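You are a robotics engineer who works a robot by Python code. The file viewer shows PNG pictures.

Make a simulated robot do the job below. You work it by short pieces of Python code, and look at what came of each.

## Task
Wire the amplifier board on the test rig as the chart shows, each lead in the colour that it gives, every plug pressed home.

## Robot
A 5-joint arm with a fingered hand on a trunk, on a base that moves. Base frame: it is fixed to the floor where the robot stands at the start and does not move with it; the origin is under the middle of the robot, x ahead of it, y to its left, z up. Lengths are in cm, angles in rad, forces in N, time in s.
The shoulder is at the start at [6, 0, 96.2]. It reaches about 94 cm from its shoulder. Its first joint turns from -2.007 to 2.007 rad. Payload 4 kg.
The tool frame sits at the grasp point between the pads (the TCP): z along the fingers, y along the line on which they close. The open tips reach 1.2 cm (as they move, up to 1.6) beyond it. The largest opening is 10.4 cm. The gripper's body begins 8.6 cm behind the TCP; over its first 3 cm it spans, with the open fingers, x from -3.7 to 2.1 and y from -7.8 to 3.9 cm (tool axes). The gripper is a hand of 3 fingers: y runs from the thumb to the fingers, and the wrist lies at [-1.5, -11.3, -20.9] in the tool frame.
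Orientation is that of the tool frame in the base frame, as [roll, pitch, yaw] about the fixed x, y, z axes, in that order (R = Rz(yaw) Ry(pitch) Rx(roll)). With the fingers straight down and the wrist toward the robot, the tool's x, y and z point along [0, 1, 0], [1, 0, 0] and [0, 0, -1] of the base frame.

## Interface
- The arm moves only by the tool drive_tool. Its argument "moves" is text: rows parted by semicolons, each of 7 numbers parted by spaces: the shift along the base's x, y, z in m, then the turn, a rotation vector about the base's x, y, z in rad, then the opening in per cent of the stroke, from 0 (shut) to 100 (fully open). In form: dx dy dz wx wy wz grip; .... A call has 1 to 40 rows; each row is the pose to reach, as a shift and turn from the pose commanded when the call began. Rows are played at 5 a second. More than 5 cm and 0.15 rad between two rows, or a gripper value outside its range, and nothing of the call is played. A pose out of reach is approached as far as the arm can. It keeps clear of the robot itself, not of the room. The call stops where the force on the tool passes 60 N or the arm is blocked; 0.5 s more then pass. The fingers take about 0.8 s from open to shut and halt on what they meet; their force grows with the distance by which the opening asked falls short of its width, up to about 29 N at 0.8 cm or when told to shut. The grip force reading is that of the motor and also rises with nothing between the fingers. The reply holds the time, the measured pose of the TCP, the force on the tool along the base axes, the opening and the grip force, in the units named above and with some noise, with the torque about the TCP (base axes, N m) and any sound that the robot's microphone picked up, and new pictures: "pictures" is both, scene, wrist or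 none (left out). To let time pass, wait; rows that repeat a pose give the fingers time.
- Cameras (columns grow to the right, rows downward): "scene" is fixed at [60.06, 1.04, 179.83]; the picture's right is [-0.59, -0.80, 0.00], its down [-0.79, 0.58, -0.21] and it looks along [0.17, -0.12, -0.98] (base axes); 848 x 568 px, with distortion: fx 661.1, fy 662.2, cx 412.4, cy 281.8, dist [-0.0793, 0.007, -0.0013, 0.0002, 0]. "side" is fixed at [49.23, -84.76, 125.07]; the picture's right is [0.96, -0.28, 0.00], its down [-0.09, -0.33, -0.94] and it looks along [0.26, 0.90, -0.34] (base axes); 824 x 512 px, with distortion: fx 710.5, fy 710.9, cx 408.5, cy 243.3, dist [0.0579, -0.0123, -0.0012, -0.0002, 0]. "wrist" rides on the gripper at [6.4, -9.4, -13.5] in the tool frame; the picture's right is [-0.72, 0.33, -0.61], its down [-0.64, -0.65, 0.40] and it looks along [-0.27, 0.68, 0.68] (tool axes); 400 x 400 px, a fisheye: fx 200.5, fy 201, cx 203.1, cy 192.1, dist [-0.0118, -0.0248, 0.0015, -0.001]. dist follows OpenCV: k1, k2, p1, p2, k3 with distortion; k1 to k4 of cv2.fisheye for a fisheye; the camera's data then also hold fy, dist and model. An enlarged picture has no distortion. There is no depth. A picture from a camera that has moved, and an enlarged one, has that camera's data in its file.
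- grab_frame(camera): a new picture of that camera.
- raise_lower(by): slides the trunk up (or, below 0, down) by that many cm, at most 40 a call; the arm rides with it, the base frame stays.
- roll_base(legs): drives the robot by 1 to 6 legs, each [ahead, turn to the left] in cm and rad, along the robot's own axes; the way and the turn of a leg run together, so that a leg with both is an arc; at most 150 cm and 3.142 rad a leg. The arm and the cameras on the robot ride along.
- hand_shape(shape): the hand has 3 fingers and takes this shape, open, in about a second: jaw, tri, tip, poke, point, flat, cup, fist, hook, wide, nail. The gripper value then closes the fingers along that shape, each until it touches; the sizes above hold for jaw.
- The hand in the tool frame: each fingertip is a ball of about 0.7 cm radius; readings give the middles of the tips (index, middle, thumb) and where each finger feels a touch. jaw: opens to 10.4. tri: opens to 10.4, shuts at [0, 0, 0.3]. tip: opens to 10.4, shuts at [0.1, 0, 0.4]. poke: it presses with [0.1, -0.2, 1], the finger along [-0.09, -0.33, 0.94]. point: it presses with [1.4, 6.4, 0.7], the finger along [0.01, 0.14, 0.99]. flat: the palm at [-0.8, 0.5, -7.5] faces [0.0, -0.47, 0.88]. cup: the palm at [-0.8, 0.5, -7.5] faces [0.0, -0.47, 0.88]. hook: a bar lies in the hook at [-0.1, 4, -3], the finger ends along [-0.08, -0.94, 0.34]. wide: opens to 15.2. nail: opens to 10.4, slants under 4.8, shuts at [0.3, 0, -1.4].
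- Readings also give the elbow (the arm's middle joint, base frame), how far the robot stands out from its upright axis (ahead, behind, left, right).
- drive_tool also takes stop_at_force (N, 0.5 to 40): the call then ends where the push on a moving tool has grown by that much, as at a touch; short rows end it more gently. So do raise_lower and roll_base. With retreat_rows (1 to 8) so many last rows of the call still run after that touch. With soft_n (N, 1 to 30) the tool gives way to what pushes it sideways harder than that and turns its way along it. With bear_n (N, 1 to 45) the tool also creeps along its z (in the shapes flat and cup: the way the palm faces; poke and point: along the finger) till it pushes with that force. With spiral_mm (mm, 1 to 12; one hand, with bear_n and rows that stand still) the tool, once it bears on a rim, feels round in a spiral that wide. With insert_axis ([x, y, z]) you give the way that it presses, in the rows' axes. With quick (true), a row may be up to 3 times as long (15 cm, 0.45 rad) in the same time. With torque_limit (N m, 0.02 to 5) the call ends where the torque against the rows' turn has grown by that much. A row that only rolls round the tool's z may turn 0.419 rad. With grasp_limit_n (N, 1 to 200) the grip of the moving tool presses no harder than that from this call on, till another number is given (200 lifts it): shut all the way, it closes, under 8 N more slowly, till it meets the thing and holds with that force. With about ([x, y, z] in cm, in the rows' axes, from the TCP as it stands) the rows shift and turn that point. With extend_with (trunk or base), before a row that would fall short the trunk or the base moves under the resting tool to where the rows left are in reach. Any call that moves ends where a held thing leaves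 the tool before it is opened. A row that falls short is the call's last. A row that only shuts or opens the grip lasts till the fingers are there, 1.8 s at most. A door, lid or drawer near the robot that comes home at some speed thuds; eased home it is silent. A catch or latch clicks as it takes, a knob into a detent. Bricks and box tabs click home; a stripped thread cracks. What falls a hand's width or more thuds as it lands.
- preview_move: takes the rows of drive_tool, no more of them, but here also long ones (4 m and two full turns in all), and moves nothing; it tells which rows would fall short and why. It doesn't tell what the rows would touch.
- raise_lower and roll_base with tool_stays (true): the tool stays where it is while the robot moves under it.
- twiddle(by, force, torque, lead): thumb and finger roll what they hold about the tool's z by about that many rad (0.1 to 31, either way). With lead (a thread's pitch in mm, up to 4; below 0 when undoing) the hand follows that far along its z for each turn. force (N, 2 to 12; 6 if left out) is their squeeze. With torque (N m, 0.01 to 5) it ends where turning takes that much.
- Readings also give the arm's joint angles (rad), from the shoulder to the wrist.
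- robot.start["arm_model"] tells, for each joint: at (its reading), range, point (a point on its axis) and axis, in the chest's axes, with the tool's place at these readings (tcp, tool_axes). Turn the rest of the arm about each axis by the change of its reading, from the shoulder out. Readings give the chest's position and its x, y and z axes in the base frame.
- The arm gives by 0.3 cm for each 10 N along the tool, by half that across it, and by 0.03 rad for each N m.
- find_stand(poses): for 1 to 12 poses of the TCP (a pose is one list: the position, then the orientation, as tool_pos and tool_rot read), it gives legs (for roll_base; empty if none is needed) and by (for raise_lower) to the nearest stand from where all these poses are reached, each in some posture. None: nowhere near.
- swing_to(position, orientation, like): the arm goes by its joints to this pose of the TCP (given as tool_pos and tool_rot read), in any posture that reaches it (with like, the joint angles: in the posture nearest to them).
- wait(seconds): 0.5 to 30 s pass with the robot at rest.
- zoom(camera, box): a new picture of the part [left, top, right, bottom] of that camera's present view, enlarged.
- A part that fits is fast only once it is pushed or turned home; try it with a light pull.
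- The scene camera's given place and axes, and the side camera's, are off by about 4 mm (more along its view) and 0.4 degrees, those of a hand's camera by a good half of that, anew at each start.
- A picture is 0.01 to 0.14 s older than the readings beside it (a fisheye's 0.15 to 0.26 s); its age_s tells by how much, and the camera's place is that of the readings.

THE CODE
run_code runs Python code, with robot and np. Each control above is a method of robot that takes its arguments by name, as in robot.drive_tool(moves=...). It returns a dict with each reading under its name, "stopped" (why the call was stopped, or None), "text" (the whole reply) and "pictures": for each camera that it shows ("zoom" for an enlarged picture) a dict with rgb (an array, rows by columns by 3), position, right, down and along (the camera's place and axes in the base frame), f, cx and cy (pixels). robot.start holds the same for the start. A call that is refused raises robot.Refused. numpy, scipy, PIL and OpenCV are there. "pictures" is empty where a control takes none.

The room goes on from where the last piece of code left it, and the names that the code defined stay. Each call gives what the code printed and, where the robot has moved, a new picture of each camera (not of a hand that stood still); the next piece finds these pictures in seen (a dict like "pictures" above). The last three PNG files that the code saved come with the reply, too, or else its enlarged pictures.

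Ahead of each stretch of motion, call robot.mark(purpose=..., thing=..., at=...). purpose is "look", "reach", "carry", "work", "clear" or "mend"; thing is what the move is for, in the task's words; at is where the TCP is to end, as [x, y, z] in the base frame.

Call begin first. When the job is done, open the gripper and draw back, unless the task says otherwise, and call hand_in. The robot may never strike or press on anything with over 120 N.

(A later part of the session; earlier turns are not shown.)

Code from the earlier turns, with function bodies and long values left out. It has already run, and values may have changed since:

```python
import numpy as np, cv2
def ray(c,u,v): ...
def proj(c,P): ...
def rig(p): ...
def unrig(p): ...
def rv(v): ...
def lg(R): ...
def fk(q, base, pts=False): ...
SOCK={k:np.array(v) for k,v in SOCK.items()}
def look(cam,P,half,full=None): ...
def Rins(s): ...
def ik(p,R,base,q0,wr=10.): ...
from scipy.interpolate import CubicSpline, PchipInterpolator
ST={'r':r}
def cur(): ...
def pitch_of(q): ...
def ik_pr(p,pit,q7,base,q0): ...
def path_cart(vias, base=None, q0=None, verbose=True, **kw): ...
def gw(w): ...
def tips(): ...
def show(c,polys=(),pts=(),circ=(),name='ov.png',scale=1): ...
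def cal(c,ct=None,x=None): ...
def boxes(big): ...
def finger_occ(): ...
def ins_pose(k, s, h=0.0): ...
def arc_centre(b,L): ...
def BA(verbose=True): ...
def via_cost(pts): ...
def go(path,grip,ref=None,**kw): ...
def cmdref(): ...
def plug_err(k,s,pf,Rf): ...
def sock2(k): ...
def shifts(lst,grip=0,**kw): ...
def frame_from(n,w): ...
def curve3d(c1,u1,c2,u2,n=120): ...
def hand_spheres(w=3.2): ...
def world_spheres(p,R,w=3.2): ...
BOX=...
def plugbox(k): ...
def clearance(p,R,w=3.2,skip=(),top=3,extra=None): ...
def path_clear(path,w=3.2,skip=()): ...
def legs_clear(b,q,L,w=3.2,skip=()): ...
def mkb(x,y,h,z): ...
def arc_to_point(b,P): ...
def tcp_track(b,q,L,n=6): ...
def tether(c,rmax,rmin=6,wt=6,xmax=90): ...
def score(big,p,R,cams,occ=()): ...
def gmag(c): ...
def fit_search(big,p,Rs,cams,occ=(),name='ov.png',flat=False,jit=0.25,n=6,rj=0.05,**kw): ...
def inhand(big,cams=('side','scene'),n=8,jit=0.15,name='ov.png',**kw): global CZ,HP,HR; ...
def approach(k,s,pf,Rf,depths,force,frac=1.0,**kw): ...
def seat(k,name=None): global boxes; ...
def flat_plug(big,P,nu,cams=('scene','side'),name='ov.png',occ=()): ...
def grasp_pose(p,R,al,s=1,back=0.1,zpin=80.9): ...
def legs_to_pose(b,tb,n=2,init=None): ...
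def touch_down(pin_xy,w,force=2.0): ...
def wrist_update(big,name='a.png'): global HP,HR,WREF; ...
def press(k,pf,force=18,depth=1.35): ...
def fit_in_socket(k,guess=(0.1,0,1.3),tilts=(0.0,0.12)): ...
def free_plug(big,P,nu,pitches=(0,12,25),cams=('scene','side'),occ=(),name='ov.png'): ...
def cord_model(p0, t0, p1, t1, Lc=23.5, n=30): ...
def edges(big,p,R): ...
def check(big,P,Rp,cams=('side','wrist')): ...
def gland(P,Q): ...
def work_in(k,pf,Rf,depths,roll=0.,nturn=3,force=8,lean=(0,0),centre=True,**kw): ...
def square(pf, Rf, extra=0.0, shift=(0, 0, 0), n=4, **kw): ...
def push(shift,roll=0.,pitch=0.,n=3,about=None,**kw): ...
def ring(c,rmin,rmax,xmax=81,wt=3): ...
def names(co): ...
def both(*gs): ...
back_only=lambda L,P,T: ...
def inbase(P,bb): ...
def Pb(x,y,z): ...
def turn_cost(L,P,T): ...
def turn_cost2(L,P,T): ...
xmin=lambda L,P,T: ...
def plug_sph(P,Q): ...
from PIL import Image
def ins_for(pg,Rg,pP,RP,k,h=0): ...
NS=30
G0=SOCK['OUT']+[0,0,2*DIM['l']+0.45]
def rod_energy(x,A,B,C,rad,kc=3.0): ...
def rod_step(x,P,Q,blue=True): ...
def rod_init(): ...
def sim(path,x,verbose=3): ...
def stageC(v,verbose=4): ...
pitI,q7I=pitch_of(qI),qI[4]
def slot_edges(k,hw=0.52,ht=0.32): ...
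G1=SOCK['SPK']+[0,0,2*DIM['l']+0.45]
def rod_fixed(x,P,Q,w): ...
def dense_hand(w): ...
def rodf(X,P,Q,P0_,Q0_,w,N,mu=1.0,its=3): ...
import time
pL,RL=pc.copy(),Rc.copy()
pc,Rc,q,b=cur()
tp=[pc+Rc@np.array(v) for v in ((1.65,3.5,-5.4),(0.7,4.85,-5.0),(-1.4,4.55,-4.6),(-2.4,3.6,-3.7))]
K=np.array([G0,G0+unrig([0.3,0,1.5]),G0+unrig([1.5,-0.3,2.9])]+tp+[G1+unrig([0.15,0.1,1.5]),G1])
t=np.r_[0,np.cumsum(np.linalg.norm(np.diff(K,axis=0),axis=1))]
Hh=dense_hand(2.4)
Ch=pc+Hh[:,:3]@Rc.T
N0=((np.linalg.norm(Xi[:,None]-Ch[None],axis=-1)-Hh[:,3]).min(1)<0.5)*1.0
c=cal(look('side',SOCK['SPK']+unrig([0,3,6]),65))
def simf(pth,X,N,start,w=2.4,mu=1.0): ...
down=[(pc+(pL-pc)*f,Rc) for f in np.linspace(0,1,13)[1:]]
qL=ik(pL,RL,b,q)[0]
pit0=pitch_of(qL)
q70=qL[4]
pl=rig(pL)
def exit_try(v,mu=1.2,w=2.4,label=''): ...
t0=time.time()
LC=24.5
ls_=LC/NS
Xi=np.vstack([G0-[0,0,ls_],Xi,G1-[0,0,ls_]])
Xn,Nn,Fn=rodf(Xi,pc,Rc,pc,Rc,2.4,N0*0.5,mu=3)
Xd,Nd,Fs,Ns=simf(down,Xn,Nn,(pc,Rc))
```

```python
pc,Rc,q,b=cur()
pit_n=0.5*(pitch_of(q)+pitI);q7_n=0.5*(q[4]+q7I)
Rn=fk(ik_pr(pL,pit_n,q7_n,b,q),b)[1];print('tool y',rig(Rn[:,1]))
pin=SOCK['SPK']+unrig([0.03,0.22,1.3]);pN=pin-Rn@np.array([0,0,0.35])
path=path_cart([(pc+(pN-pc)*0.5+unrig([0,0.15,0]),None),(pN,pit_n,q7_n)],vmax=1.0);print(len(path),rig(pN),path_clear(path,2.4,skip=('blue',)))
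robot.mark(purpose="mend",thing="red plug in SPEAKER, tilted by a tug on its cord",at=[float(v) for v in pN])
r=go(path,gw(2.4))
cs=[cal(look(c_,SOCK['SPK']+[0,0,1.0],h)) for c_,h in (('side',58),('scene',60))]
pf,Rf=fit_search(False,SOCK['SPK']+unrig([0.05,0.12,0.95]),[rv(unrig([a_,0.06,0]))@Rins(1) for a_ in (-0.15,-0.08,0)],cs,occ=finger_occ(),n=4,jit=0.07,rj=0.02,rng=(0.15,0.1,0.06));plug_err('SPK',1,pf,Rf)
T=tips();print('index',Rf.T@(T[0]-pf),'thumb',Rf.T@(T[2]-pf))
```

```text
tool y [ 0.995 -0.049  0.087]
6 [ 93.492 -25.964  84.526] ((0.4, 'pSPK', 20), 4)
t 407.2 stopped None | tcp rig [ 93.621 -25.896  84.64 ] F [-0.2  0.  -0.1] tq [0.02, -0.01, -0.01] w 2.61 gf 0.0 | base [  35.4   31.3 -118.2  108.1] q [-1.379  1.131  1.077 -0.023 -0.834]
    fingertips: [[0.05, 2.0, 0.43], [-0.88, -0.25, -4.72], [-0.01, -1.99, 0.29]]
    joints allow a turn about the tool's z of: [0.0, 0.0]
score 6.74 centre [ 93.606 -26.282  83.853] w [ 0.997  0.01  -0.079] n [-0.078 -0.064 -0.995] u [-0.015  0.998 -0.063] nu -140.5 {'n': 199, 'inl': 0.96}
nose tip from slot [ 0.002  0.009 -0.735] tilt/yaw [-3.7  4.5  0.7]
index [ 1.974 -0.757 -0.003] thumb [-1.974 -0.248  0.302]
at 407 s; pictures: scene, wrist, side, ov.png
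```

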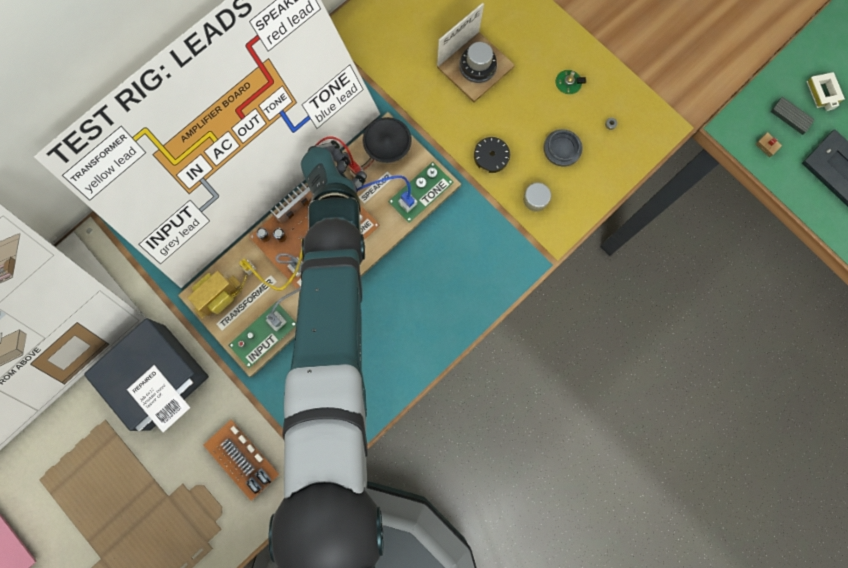

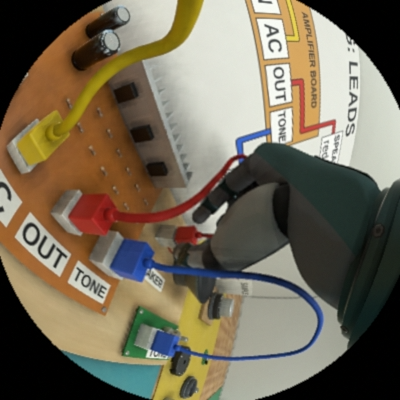

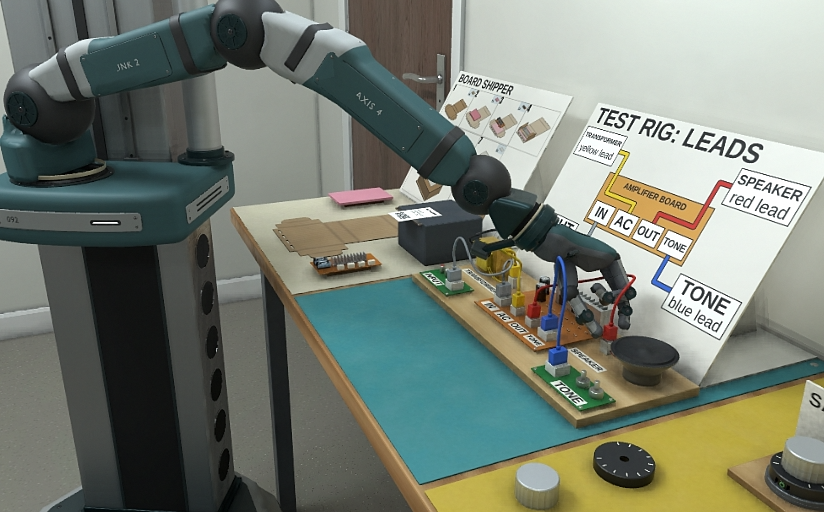

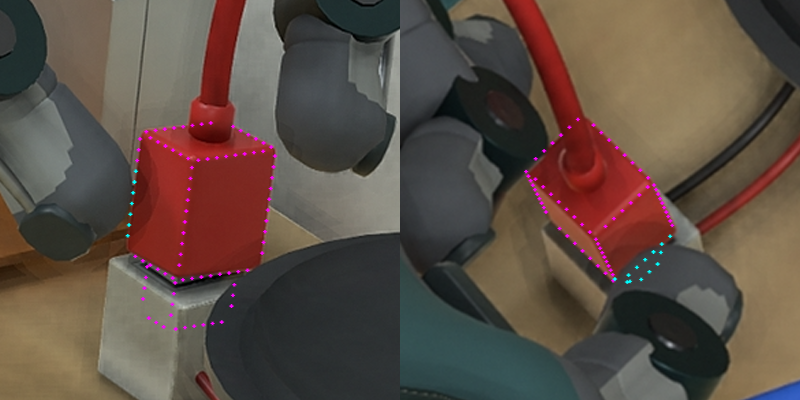

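```python
r=shifts([[-0.06,-0.03,-0.15]]*4,grip=0,grasp_limit_n=12)
r=shifts([[-0.03,-0.03,-0.25],[-0.05,-0.05,-0.55],[-0.06,-0.06,-0.85],[-0.06,-0.06,-1.0],[-0.06,-0.06,-1.0],[-0.06,-0.06,-1.0]],grip=0,grasp_limit_n=17)
pf,Rf=fit_in_socket('SPK',guess=(0,0,0.86),tilts=(-0.03,0.04))
```

```text
t 408.5 stopped None | tcp rig [ 93.428 -25.832  84.51 ] F [-0.7  1.3  0.3] tq [-0.01, 0.04, -0.02] w 0.85 gf 12.0 | base [  35.4   31.3 -118.2  108.1] q [-1.377  1.133  1.08  -0.026 -0.834]
    mean force: [-0.43, 0.01, 0.28]
    fingertips: [[0.04, 1.09, 0.42], [-0.91, -0.28, -5.04], [0.01, -1.29, 0.32]]
    touch: [[-0.06, 0.61, 0.46], -, [0.01, -0.82, 0.32]]
    joints allow a turn about the tool's z of: [0.0, 0.0]
t 410.0 stopped None | tcp rig [ 93.376 -26.007  84.31 ] F [-2.   2.  12.4] tq [0.01, 0.0, -0.01] w 0.84 gf 16.7 | base [  35.3   31.5 -118.2  108.1] q [-1.377  1.141  1.077 -0.04  -0.836]
    mean force: [-1.7, 2.21, 11.49]
    fingertips: [[0.04, 1.09, 0.42], [-0.91, -0.18, -5.93], [-0.2, -1.14, 0.36]]
    touch: [[-0.05, 0.74, 0.36], -, [-0.1, -0.77, 0.2]]
    joints allow a turn about the tool's z of: [0.0, 0.0]
score 6.12 centre [ 93.603 -26.378  83.806] w [ 0.997  0.026 -0.068] n [-0.068  0.003 -0.998] u [-0.026  1.     0.005] nu 177.3 {'n': 122, 'inl': 0.9}
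nose tip from slot [ 0.015  0.025 -0.787] tilt/yaw [0.2 3.9 1.5]
index [ 0.863 -0.315  0.07 ] thumb [-1.373 -0.138  0.082] [ 94.484 -26.286  84.062] [ 92.24  -26.333  84.038]
at 410 s; pictures: scene, wrist, side, ov.png
```

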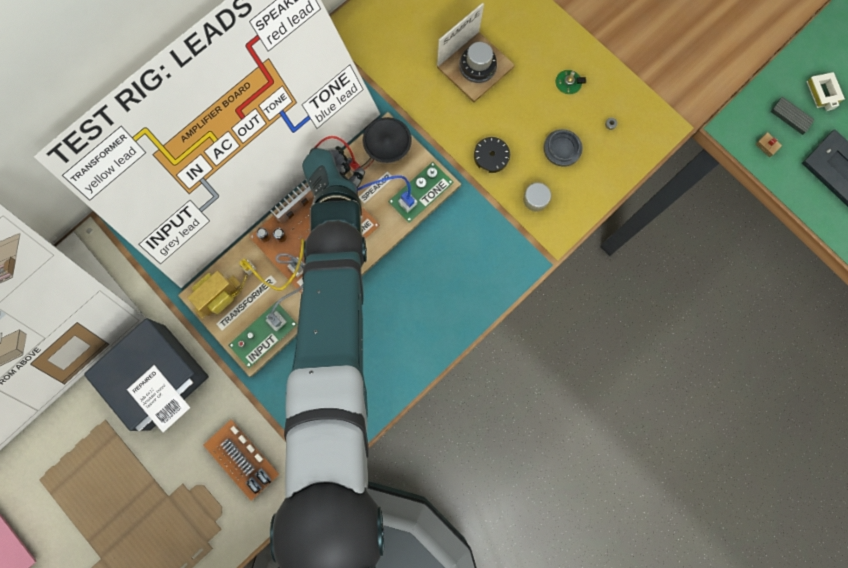

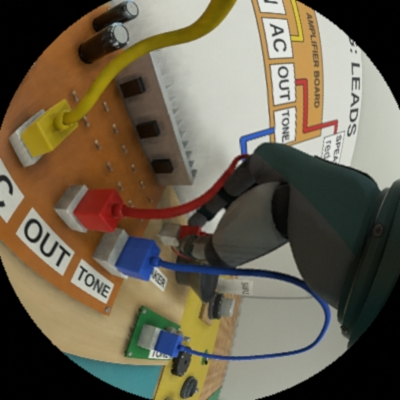

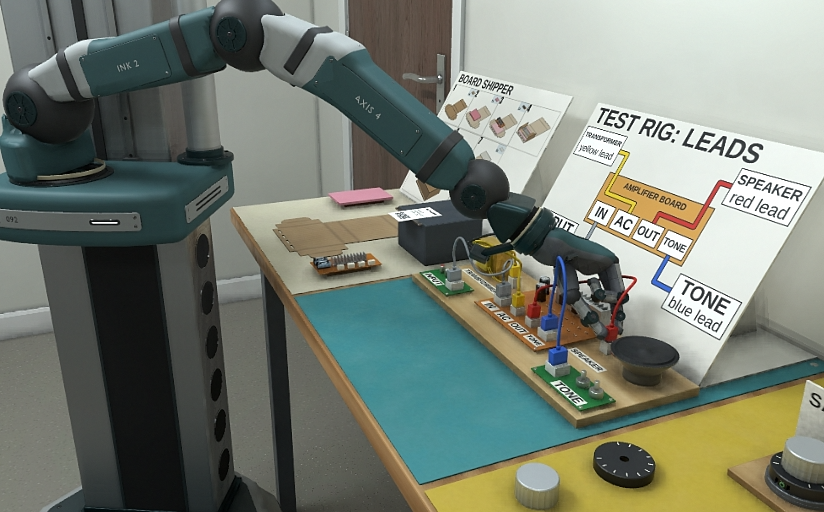

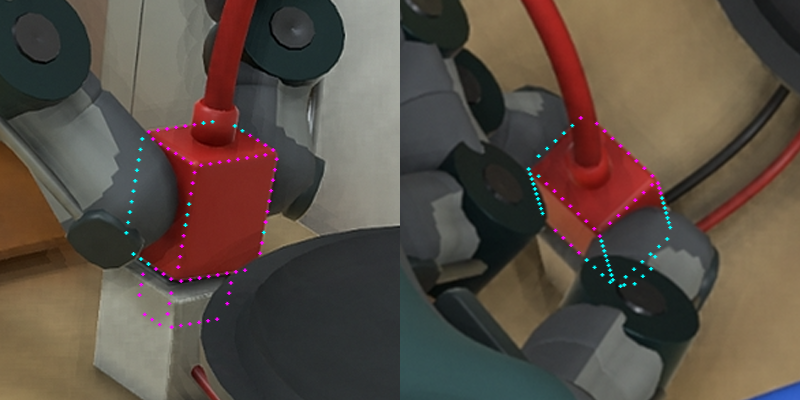

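```python
r=shifts([[-0.09,0,-0.08],[-0.17,-0.02,-0.15],[-0.17,-0.02,-0.15]],grip=0,grasp_limit_n=17)
pf,Rf=fit_in_socket('SPK',guess=(0,0,0.85),tilts=(-0.02,0.03))
e_,a_=plug_err('SPK',1,pf,Rf)
if e_[2]<-0.79 and abs(a_[1])<2.8:
    robot.mark(purpose="clear",thing="red plug in SPEAKER",at=[float(v) for v in cur()[0]+[0,0,0.3]])
    r=shifts([[0.04,0.02,0.35],[0.08,0.04,0.62],[0.08,0.04,0.7],[0.1,0.05,1.0],[0.1,0.05,1.15]],grip=[0,0,gw(2.4),gw(2.4),gw(2.4)])
    pf,Rf=fit_in_socket('SPK',guess=(0,0,0.85),tilts=(-0.02,0.03))
z1=look('side',SOCK['SPK']+unrig([0,3,5]),70);Image.fromarray(z1['rgb']).save('c0.png')
```

```text
t 410.7 stopped None | tcp rig [ 93.269 -25.974  84.16 ] F [-0.1  0.4 12.6] tq [-0.03, -0.02, -0.01] w 0.84 gf 16.5 | base [  35.3   31.5 -118.2  108.1] q [-1.377  1.14   1.084 -0.049 -0.836]
    fingertips: [[0.04, 1.09, 0.42], [-0.91, -0.18, -5.93], [-0.16, -1.06, 0.25]]
    touch: [[0.01, 0.64, 0.44], -, [-0.16, -0.66, 0.35]]
    joints allow a turn about the tool's z of: [0.0, 0.0]
score 6.13 centre [ 93.58  -26.366  83.799] w [ 0.998  0.035 -0.052] n [-0.052 -0.006 -0.999] u [-0.035  0.999 -0.004] nu -173.9 {'n': 128, 'inl': 0.92}
nose tip from slot [ 0.018  0.023 -0.795] tilt/yaw [-0.3  3.   2. ]
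index [ 0.794 -0.156  0.084] thumb [-1.367 -0.088  0.208] [ 94.377 -26.253  83.913] [ 92.212 -26.205  83.957]
nose tip from slot [ 0.018  0.023 -0.795] tilt/yaw [-0.3  3.   2. ]
at 411 s; pictures: scene, wrist, side, ov.png, c0.png
```

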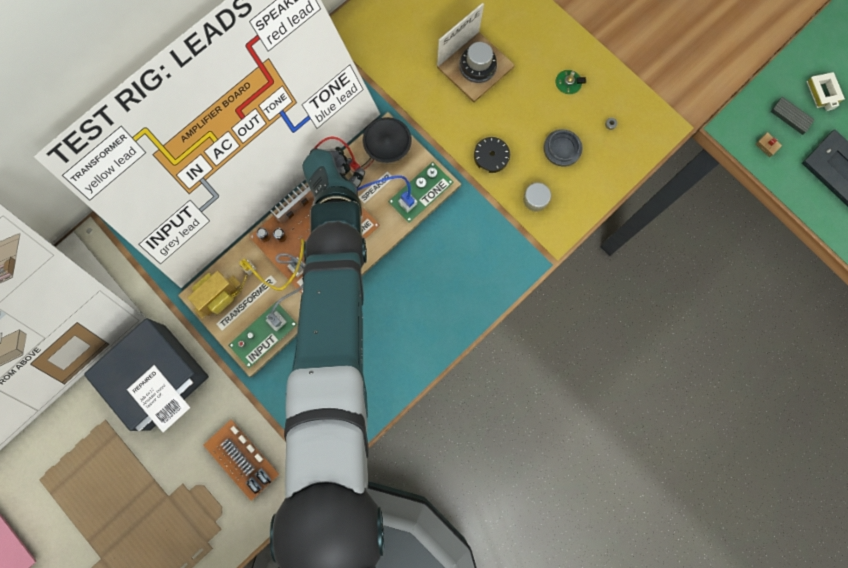

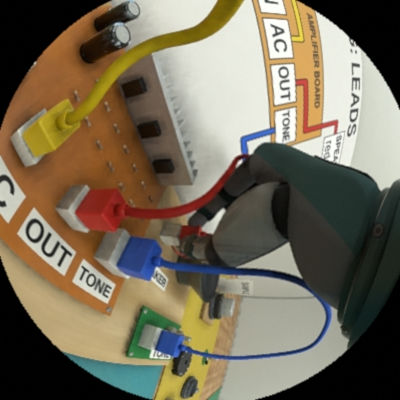

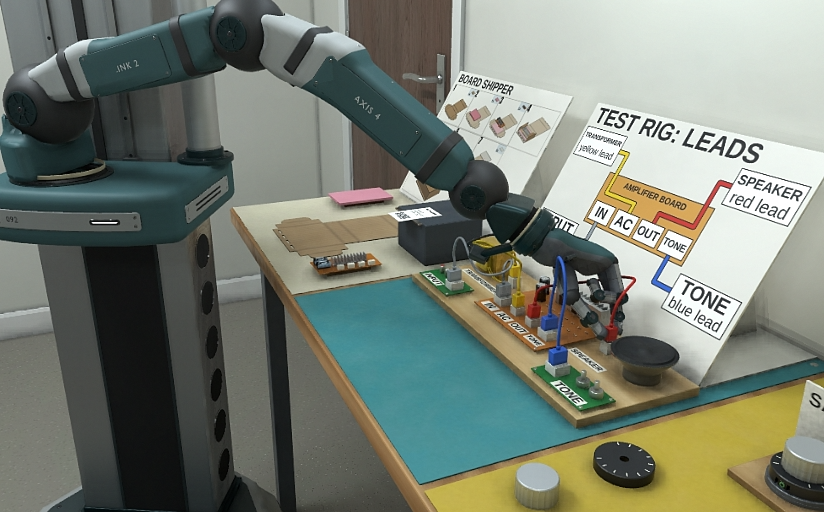

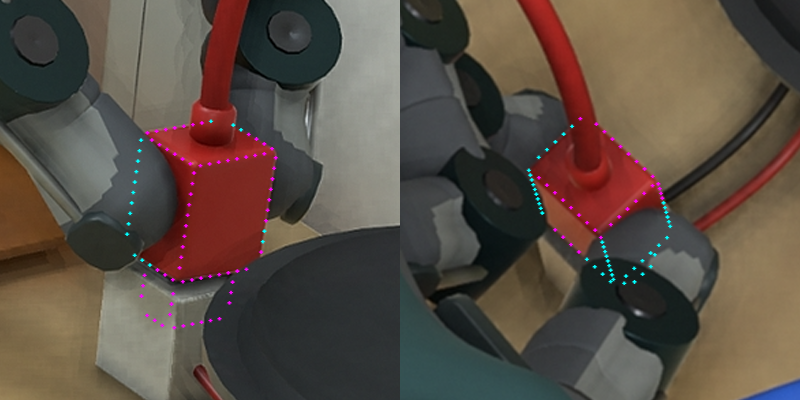

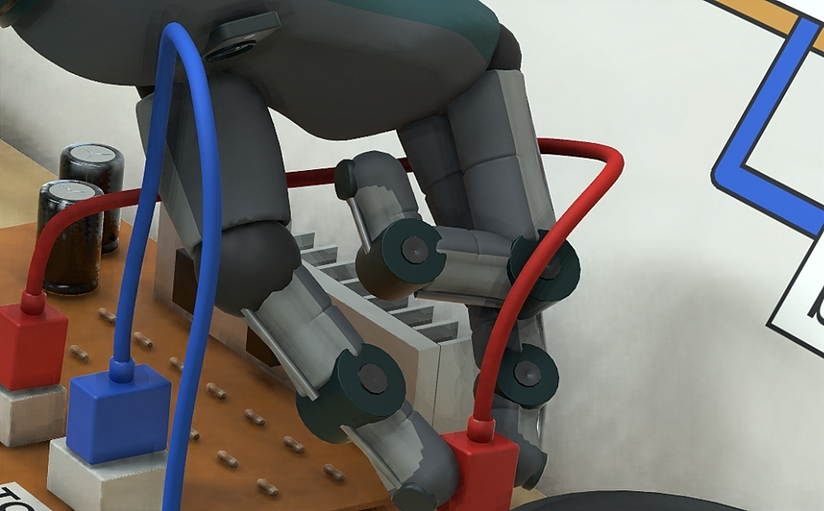

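```python
robot.mark(purpose="clear",thing="red plug in SPEAKER",at=[float(v) for v in cur()[0]+[0,0,0.3]])
r=shifts([[0.0,0.02,0.35],[0.0,0.04,0.65],[0.02,0.04,0.72],[0.06,0.05,1.0],[0.08,0.05,1.15]],grip=[0,0,gw(2.4),gw(2.4),gw(2.4)])
pf,Rf=fit_in_socket('SPK',guess=(0,0,0.85),tilts=(-0.02,0.03))
z1=look('side',SOCK['SPK']+unrig([0,3,5]),70);Image.fromarray(z1['rgb']).save('c0.png')
```

```text
t 412.8 stopped None | tcp rig [ 93.371 -25.886  84.45 ] F [-0.4 -0.8  0.5] tq [0.01, -0.01, 0.03] w 2.44 gf 0.1 | base [  35.3   31.4 -118.2  108.1] q [-1.377  1.131  1.084 -0.03  -0.836]
    fingertips: [[-0.03, 1.85, 0.39], [-0.76, -0.41, -4.68], [0.07, -2.06, 0.31]]
    joints allow a turn about the tool's z of: [0.0, 0.0]
score 6.28 centre [ 93.524 -26.366  83.796] w [ 0.999  0.021 -0.037] n [-0.037 -0.008 -0.999] u [-0.021  1.    -0.007] nu -167.5 {'n': 210, 'inl': 0.95}
nose tip from slot [-0.012  0.019 -0.799] tilt/yaw [-0.4  2.1  1.2]
index [ 1.681 -0.595  0.085] thumb [-2.178 -0.102  0.494] [ 95.224 -26.241  84.328] [ 91.341 -25.916  83.975]
at 413 s; pictures: scene, wrist, side, ov.png, c0.png
```

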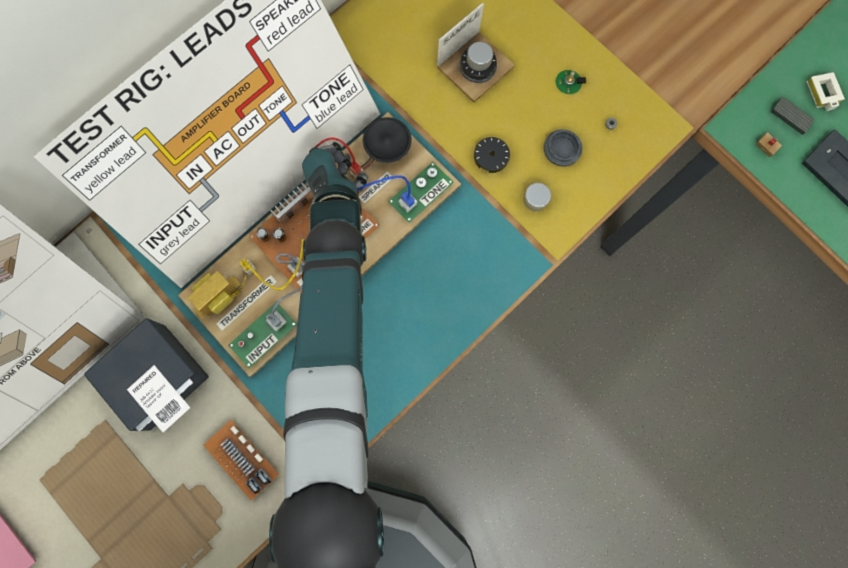

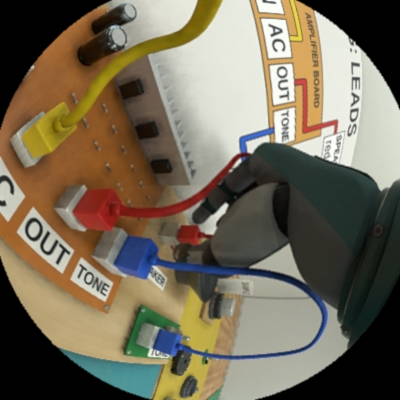

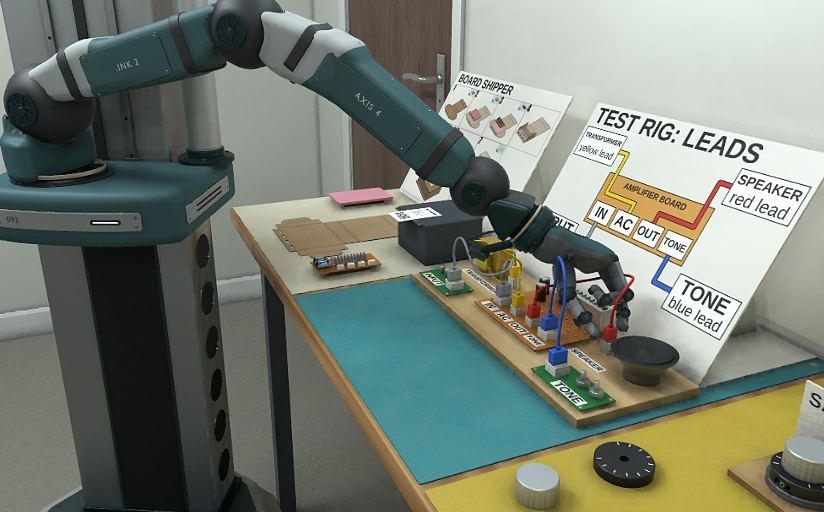

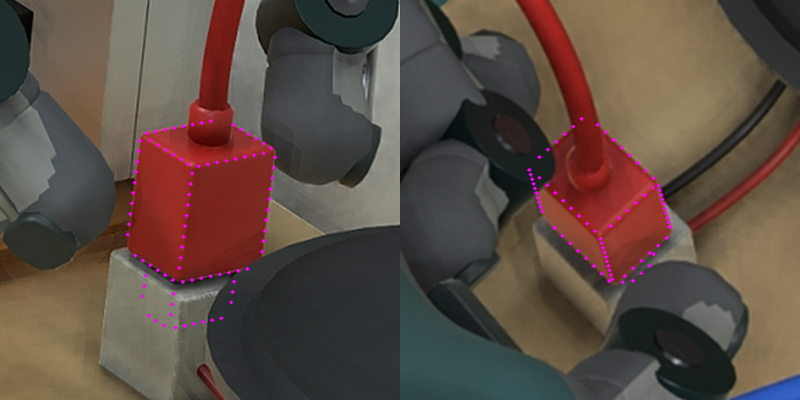

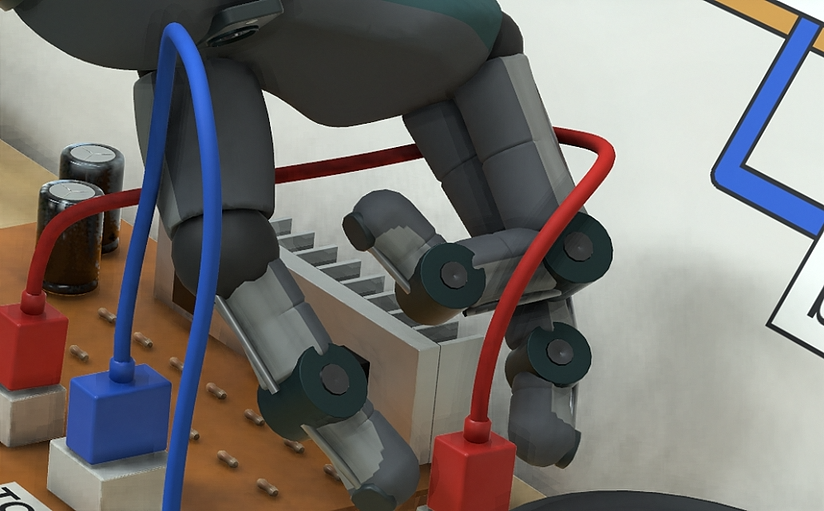

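```python
pc,Rc,q,b=cur()
Xd,Nd,_,_=simf([(pL+(pc-pL)*f,rv(lg(Rc@RL.T)*f)@RL) for f in (0.33,0.66,1)],Xd,Nd,(pL,RL))
pL,RL=pc.copy(),Rc.copy();qL=q.copy();pit0=pitch_of(qL);q70=qL[4];pl=rig(pL)
c=cal(look('side',SOCK['SPK']+unrig([0,3,6]),65));show(c,polys=list(zip(Xd[1:-2],Xd[2:-1])),name='ov.png')
vA=[(-0.1,1.4,0.7,0.06,-0.06),(-1.4,2.8,1.7,0.36,-0.5),(-3.2,3.7,3.4,0.62,-1.1),(-5.2,4.2,8,0.77,-1.4),(-8,4.2,14,0.82,-1.5)]
vv=exit_try(vA,mu=1.4,label='A2')
pth=path_cart(vv,vmax=1.5,wmax=0.1,verbose=False)
for P,Q in pth[::2]: print(rig(P).round(1),clearance(P,Q,2.4,top=4))
```

```text
A2 103 maxF 1.92 at 21 end N 0.0 last touch 85 (-0.2, 'sink', 2) blue -0.8 q3min 0.62
[ 93.4 -25.4  84.7] [(-0.8, 'cord blue', 29), (0.4, 'pSPK', 0), (1.0, 'sSPK', 20), (1.5, 'sink', 4)]
[ 93.1 -24.1  85.4] [(-0.6, 'cord blue', 26), (0.5, 'sink', 3), (1.0, 'pSPK', 0), (1.8, 'cord yellow', 50)]
[ 92.6 -23.6  85.7] [(-0.6, 'cord blue', 26), (-0.1, 'sink', 2), (1.6, 'pSPK', 0), (2.2, 'pTONE', 21)]
[ 92.2 -23.2  86. ] [(-0.6, 'cord blue', 26), (-0.1, 'sink', 3), (2.1, 'pSPK', 0), (2.4, 'pTONE', 20)]
[ 91.7 -22.9  86.4] [(-0.5, 'cord blue', 26), (0.5, 'sink', 3), (2.6, 'pTONE', 20), (2.7, 'pSPK', 0)]
[ 91.2 -22.6  86.8] [(-0.4, 'cord blue', 25), (1.2, 'sink', 4), (2.6, 'pTONE', 0), (2.9, 'pcb', 0)]
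[ 90.7 -22.4  87.3] [(-0.4, 'cord blue', 25), (1.9, 'pTONE', 0), (2.3, 'sink', 4), (2.5, 'cord yellow', 9)]
[ 90.  -22.1  88.2] [(-0.3, 'cord blue', 25), (1.1, 'cord yellow', 9), (1.6, 'pTONE', 0), (2.5, 'pOUT', 4)]
[ 89.  -21.8  90.4] [(-0.2, 'cord blue', 23), (0.7, 'cord yellow', 9), (3.3, 'pTONE', 0), (3.8, 'pOUT', 3)]
[ 87.9 -21.7  93.1] [(-0.2, 'cord blue', 20), (2.3, 'cord yellow', 7), (6.0, 'pTONE', 0), (6.4, 'pOUT', 3)]
[ 86.7 -21.6  95.7] [(1.4, 'cord blue', 0), (4.0, 'cord yellow', 6), (8.7, 'pTONE', 0), (9.0, 'pOUT', 2)]
[ 85.6 -21.7  98. ] [(3.0, 'cord blue', 0), (5.9, 'cord yellow', 6), (11.0, 'pTONE', 0), (11.4, 'pOUT', 1)]
at 413 s; pictures: ov.png
```

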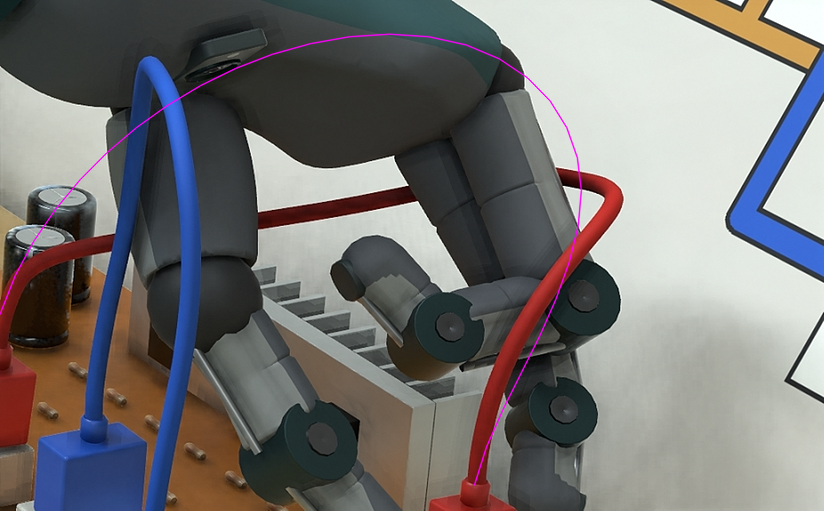

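```python
vA=[(-0.15,1.2,1.0,0.05,-0.06),(-1.8,2.4,2.2,0.36,-0.5),(-3.3,3.2,3.8,0.62,-1.1)]
vv=[(unrig(pl+np.array(a[:3])),pit0+a[3],q70+a[4]) for a in vA]
path=path_cart(vv,vmax=0.8,wmax=0.09,verbose=False);print(len(path),[clearance(P,Q,2.4,skip=('blue',),top=1)[0] for P,Q in path[::2]])
robot.mark(purpose="clear",thing="fingers out of the red lead's loop",at=[float(v) for v in path[-1][0]])
r=go(path,gw(2.4),stop_at_force=3.5)
z1=look('side',unrig([90,-22,90]),70);z2=look('scene',unrig([90,-22,90]),60)
Image.fromarray(z1['rgb']).save('c0.png');Image.fromarray(z2['rgb']).save('c1.png')
```

```text
18 [(0.4, 'pSPK', 0), (0.7, 'pSPK', 0), (0.7, 'sink', 3), (0.4, 'sink', 3), (0.6, 'sink', 3), (1.2, 'sink', 3), (1.9, 'sink', 3), (2.1, 'pTONE', 0), (1.8, 'cord yellow', 9)]
t 416.9 stopped None | tcp rig [ 90.216 -22.778  88.33 ] F [-0.6  0.6  0.9] tq [-0.01, -0.02, -0.03] w 2.43 gf 0.0 | base [  35.3   31.4 -118.2  108.1] q [-1.412  1.194  0.667  0.949 -1.937]
    fingertips: [[-0.03, 1.85, 0.39], [-0.76, -0.41, -4.68], [0.07, -2.06, 0.31]]
    joints allow a turn about the tool's z of: [0.0, 0.0]
at 417 s; pictures: scene, wrist, side, c0.png, c1.png
```

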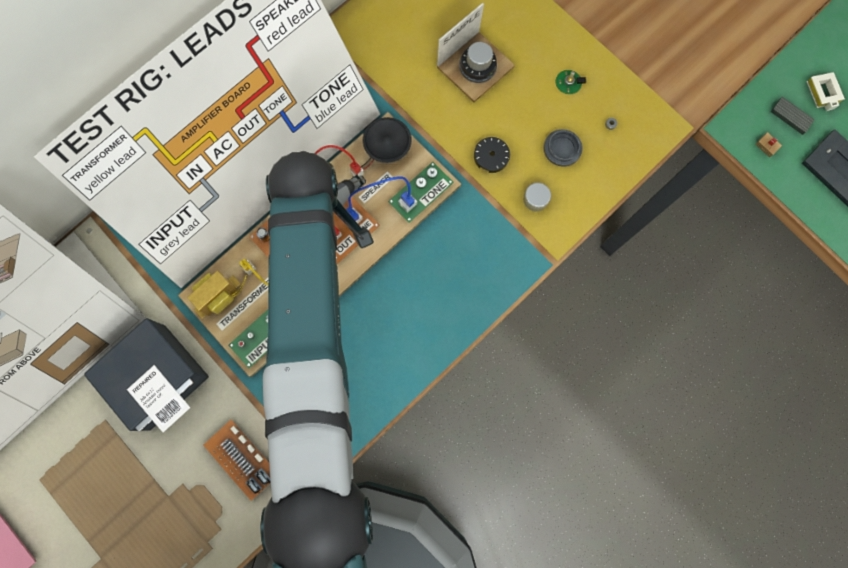

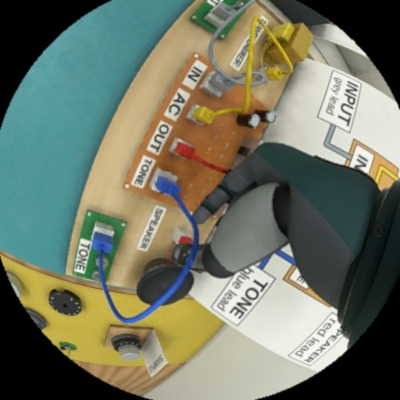

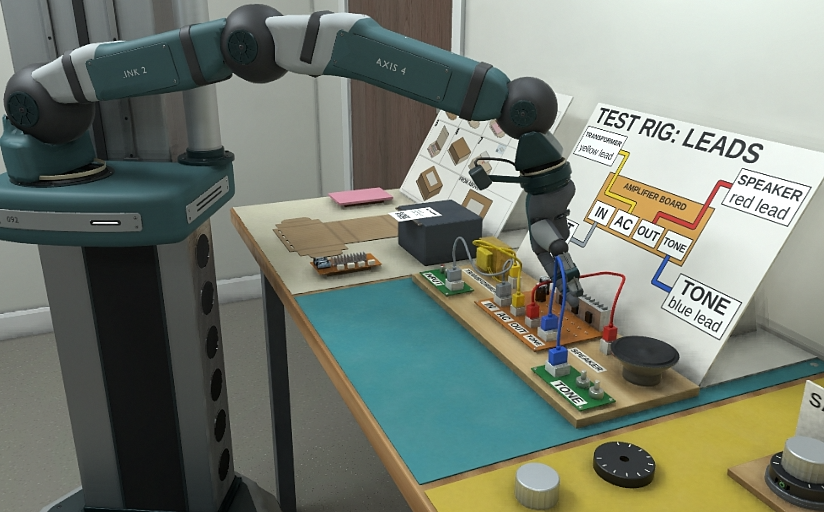

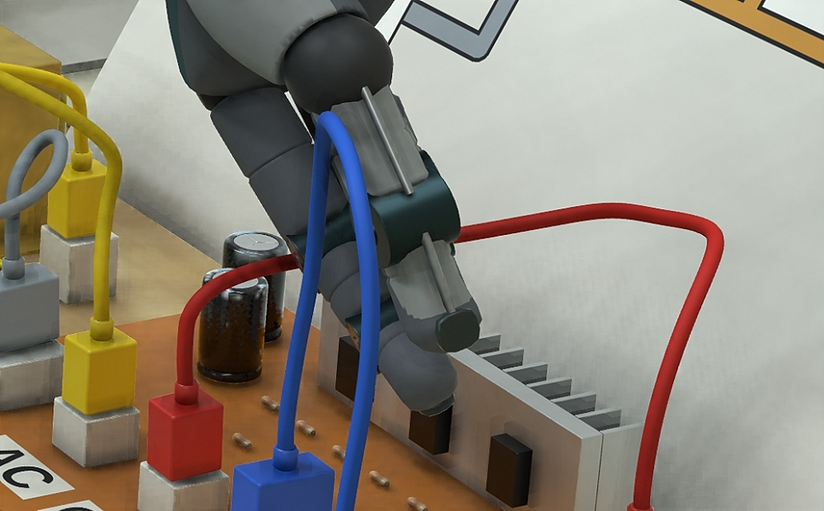

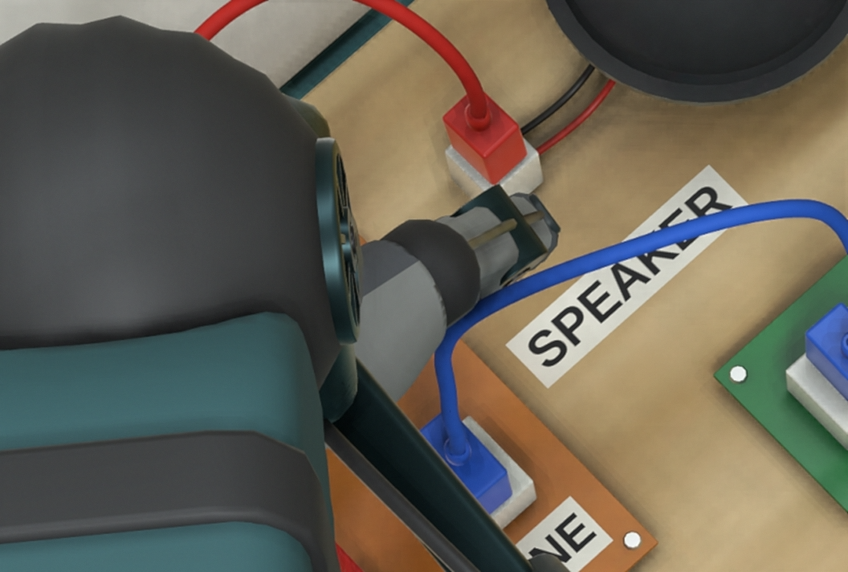

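```python
pc,Rc,q,b=cur();print('tool axes',rig(Rc[:,0]),rig(Rc[:,1]),rig(Rc[:,2]))
for nm,v in (('index tip',(0,2,.4)),('index PIP',(0.1,3.8,-3.3)),('index MCP',(.5,3.3,-7.5)),('mid PIP',(-1.1,3.4,-2.9)),('mid DIP',(-1.1,.35,-3.05)),('mid tip',(-.9,-.4,-4.7)),('thumb tip',(0,-2,.25)),('thumb IP',(0,-4.1,-4.8))): print(nm,rig(pc+Rc@np.array(v)).round(1))
z=cal(look('wrist',unrig([90,-18.5,88]),60));Image.fromarray(z['rgb']).resize((700,700)).save('c0.png')
z1=cal(look('side',unrig([90,-22,90]),70))
for y_ in (-17,-18,-19):
    o=[]
    for u,v in ((200,300),(250,270),(297,260),(460,237),(600,210)):
        p0,d=ray(z1,u,v);p0,d=rig(p0),rig(d);o.append((p0+d*(y_-p0[1])/d[1]).round(1).tolist())
    print(o)
seat('SPK');seat('OUT')
```

```text
tool axes [-0.919  0.249 -0.305] [ 0.393  0.638 -0.663] [ 0.029 -0.729 -0.684]
index tip [ 91.  -21.8  86.7]
index PIP [ 91.5 -17.9  88. ]
index MCP [ 90.8 -15.1  91.1]
mid PIP [ 92.5 -18.8  88.4]
mid DIP [ 91.3 -20.6  90.5]
mid tip [ 90.7 -19.8  92.1]
thumb tip [ 89.4 -24.2  89.5]
thumb IP [ 88.5 -21.9  94.3]
[[88.4, -17.0, 87.1], [89.7, -17.0, 87.6], [90.9, -17.0, 87.6], [95.5, -17.0, 87.4], [99.4, -17.0, 87.5]]
[[87.7, -18.0, 87.6], [89.0, -18.0, 88.1], [90.2, -18.0, 88.1], [94.7, -18.0, 88.0], [98.6, -18.0, 88.0]]
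[[87.0, -19.0, 88.1], [88.3, -19.0, 88.6], [89.5, -19.0, 88.6], [93.9, -19.0, 88.5], [97.8, -19.0, 88.5]]
score 7.78 centre [ 93.523 -26.365  83.789] w [ 0.999  0.023 -0.037] n [-0.037 -0.014 -0.999] u [-0.023  1.    -0.013] nu -158.6 {'n': 211, 'inl': 0.92}
SPK nose tip from slot [-0.013  0.009 -0.806] tilt/yaw [-0.8  2.1  1.3]
score 5.78 centre [ 88.125 -17.135  83.818] w [0.998 0.006 0.066] n [ 0.065  0.036 -0.997] u [-0.008  0.999  0.035] nu 28.6 {'n': 166, 'inl': 0.96}
OUT nose tip from slot [ 0.013  0.017 -0.775] tilt/yaw [ 2.  -3.8  0.4]
at 417 s; pictures: c0.png
```

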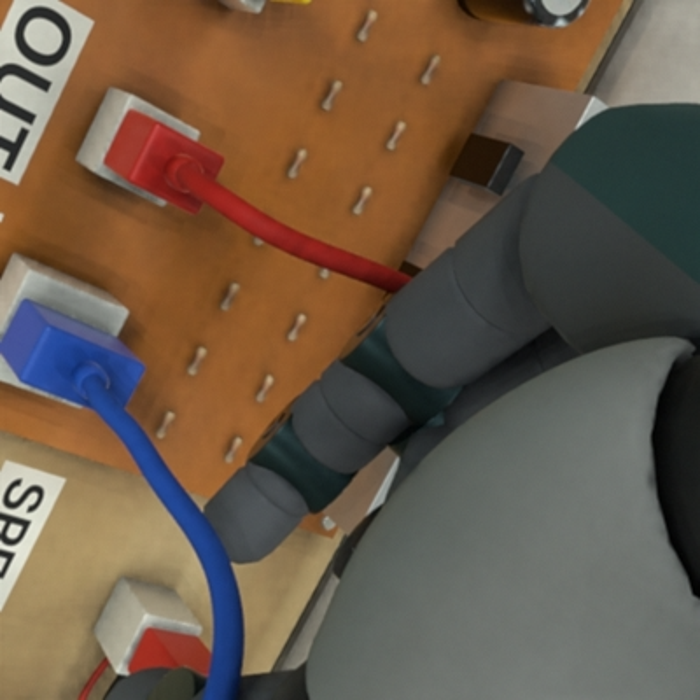

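```python
pc,Rc,q,b=cur();p_=rig(pc)
vv=[(unrig(p_+[-0.6,0.9,3.5]),pitch_of(q)+0.04,q[4]-0.05),(unrig(p_+[-2.0,1.4,8]),pitch_of(q)+0.08,q[4]-0.1),(unrig(p_+[-5,1.5,13]),pitch_of(q)+0.1,q[4]-0.1)]
path=path_cart(vv,vmax=1.3,wmax=0.09,verbose=False);print(len(path),ST['Qs'][:,2].min(),[clearance(P,Q,2.4,top=1)[0] for P,Q in path[::2]])
robot.mark(purpose="clear",thing="the wired test rig",at=[float(v) for v in path[-1][0]])
r=go(path,gw(2.4),stop_at_force=3.5)
for k in ('OUT','SPK','TONE','TONE2','AC'): seat(k)
z1=look('side',unrig([89,-18,87]),90);Image.fromarray(z1['rgb']).save('c0.png')
```

```text
13 0.6606141666662589 [(0.0, 'cord blue', 25), (0.4, 'cord blue', 23), (0.7, 'cord blue', 20), (1.7, 'cord blue', 0), (3.1, 'cord blue', 0), (4.8, 'cord blue', 0), (5.7, 'cord blue', 0)]
t 423.1 stopped None | tcp rig [ 85.077 -21.311 101.28 ] F [0.7 0.6 0.3] tq [-0.02, 0.04, 0.02] w 2.43 gf 0.0 | base [  35.3   31.4 -118.2  108.1] q [-1.384  0.937  0.771  1.208 -2.037]
    fingertips: [[-0.03, 1.85, 0.39], [-0.76, -0.41, -4.68], [0.07, -2.06, 0.31]]
    joints allow a turn about the tool's z of: [0.0, 0.0]
score 4.7 centre [ 88.251 -16.985  83.734] w [ 0.999 -0.015  0.051] n [ 0.051  0.031 -0.998] u [0.013 0.999 0.032] nu 31.2 {'n': 122, 'inl': 0.98}
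OUT nose tip from slot [ 0.116  0.159 -0.86 ] tilt/yaw [ 1.8 -2.9 -0.8]
score 7.34 centre [ 93.519 -26.368  83.794] w [ 0.999  0.031 -0.033] n [-0.033 -0.014 -0.999] u [-0.032  0.999 -0.013] nu -157.3 {'n': 186, 'inl': 0.94}
SPK nose tip from slot [-0.01   0.007 -0.801] tilt/yaw [-0.8  1.9  1.8]
score 8.63 centre [ 88.24  -20.903  83.812] w [ 1.    -0.018  0.001] n [ 0.002  0.024 -1.   ] u [0.018 1.    0.024] nu 86.1 {'n': 246, 'inl': 0.91}
TONE nose tip from slot [ 0.01   0.044 -0.787] tilt/yaw [ 1.4 -0.1 -1. ]
score 9.42 centre [ 84.204 -28.718  83.794] w [ 0.999 -0.02   0.034] n [ 0.035  0.007 -0.999] u [0.02  1.    0.008] nu 12.2 {'n': 238, 'inl': 0.95}
TONE2 nose tip from slot [ 0.003  0.039 -0.803] tilt/yaw [ 0.4 -2.  -1.2]
score 4.2 centre [ 88.334 -13.08   83.673] w [0.999 0.041 0.026] n [ 0.025  0.027 -0.999] u [-0.042  0.999  0.026] nu 47.0 {'n': 107, 'inl': 0.96}
AC nose tip from slot [ 0.175  0.242 -0.925] tilt/yaw [ 1.5 -1.4  2.4]
at 423 s; pictures: scene, wrist, side, c0.png
```

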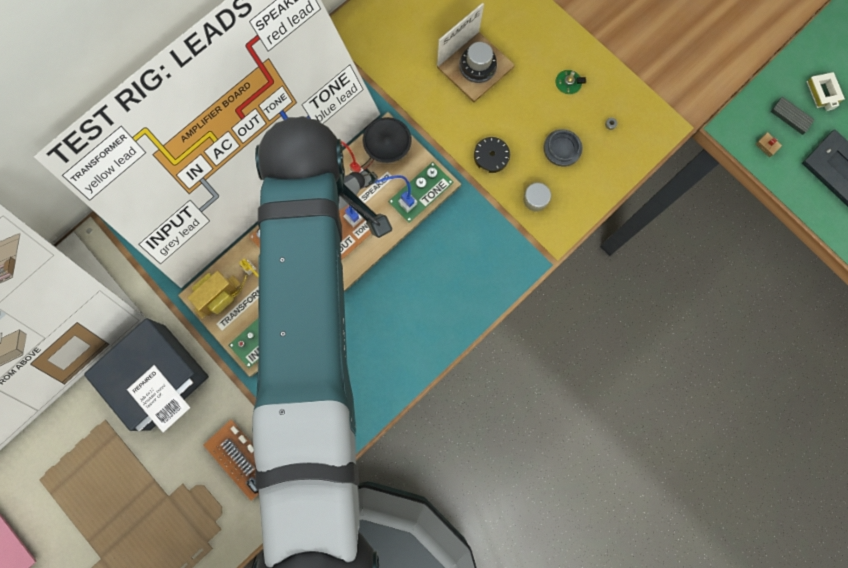

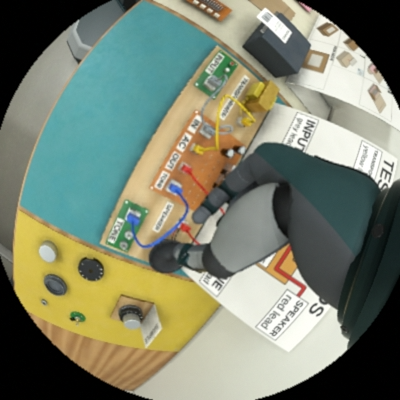

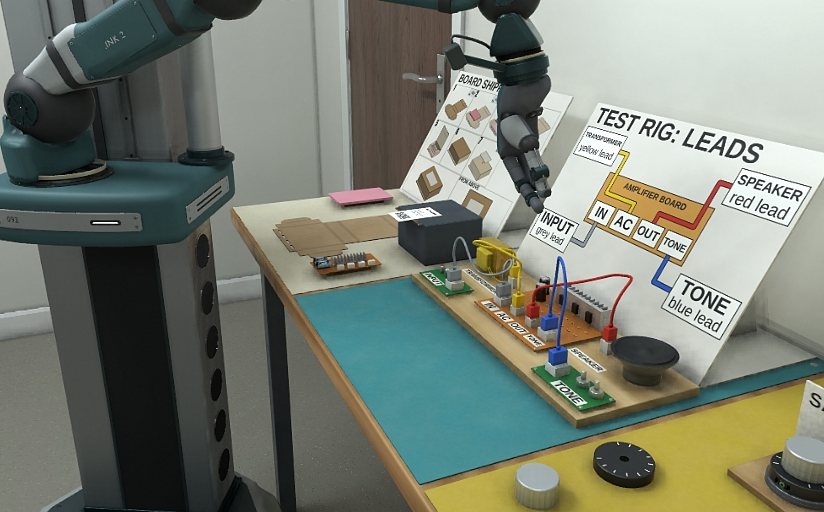

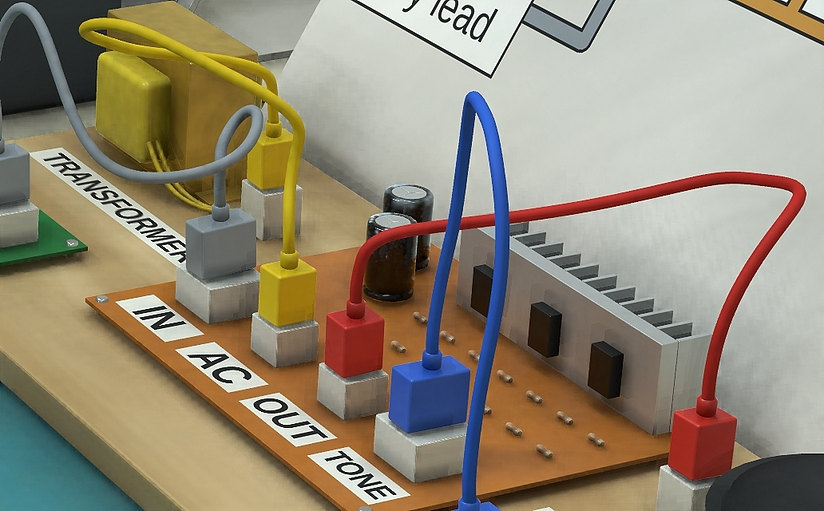

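```python
ks=['INPUT','IN','TRANS','AC','OUT','SPK','TONE','TONE2']
tiles=[]
for k in ks:
    c=cal(look('side',SOCK[k]+[0,0,0.5],30));u,v=proj(c,SOCK[k]+[0,0,0.4])[0];H_,W_=c['rgb'].shape[:2]
    hh=230;x0_,y0_=int(max(0,min(W_-2*hh,u-hh))),int(max(0,min(H_-2*hh,v-hh)))
    tl=cv2.resize(np.ascontiguousarray(c['rgb'][y0_:y0_+2*hh,x0_:x0_+2*hh]),(400,400));cv2.putText(tl,k,(8,28),0,0.9,(255,0,255),2);tiles.append(tl)
Image.fromarray(np.vstack([np.hstack(tiles[:4]),np.hstack(tiles[4:])])).save('c0.png')
```

```text
at 423 s; pictures: c0.png
```

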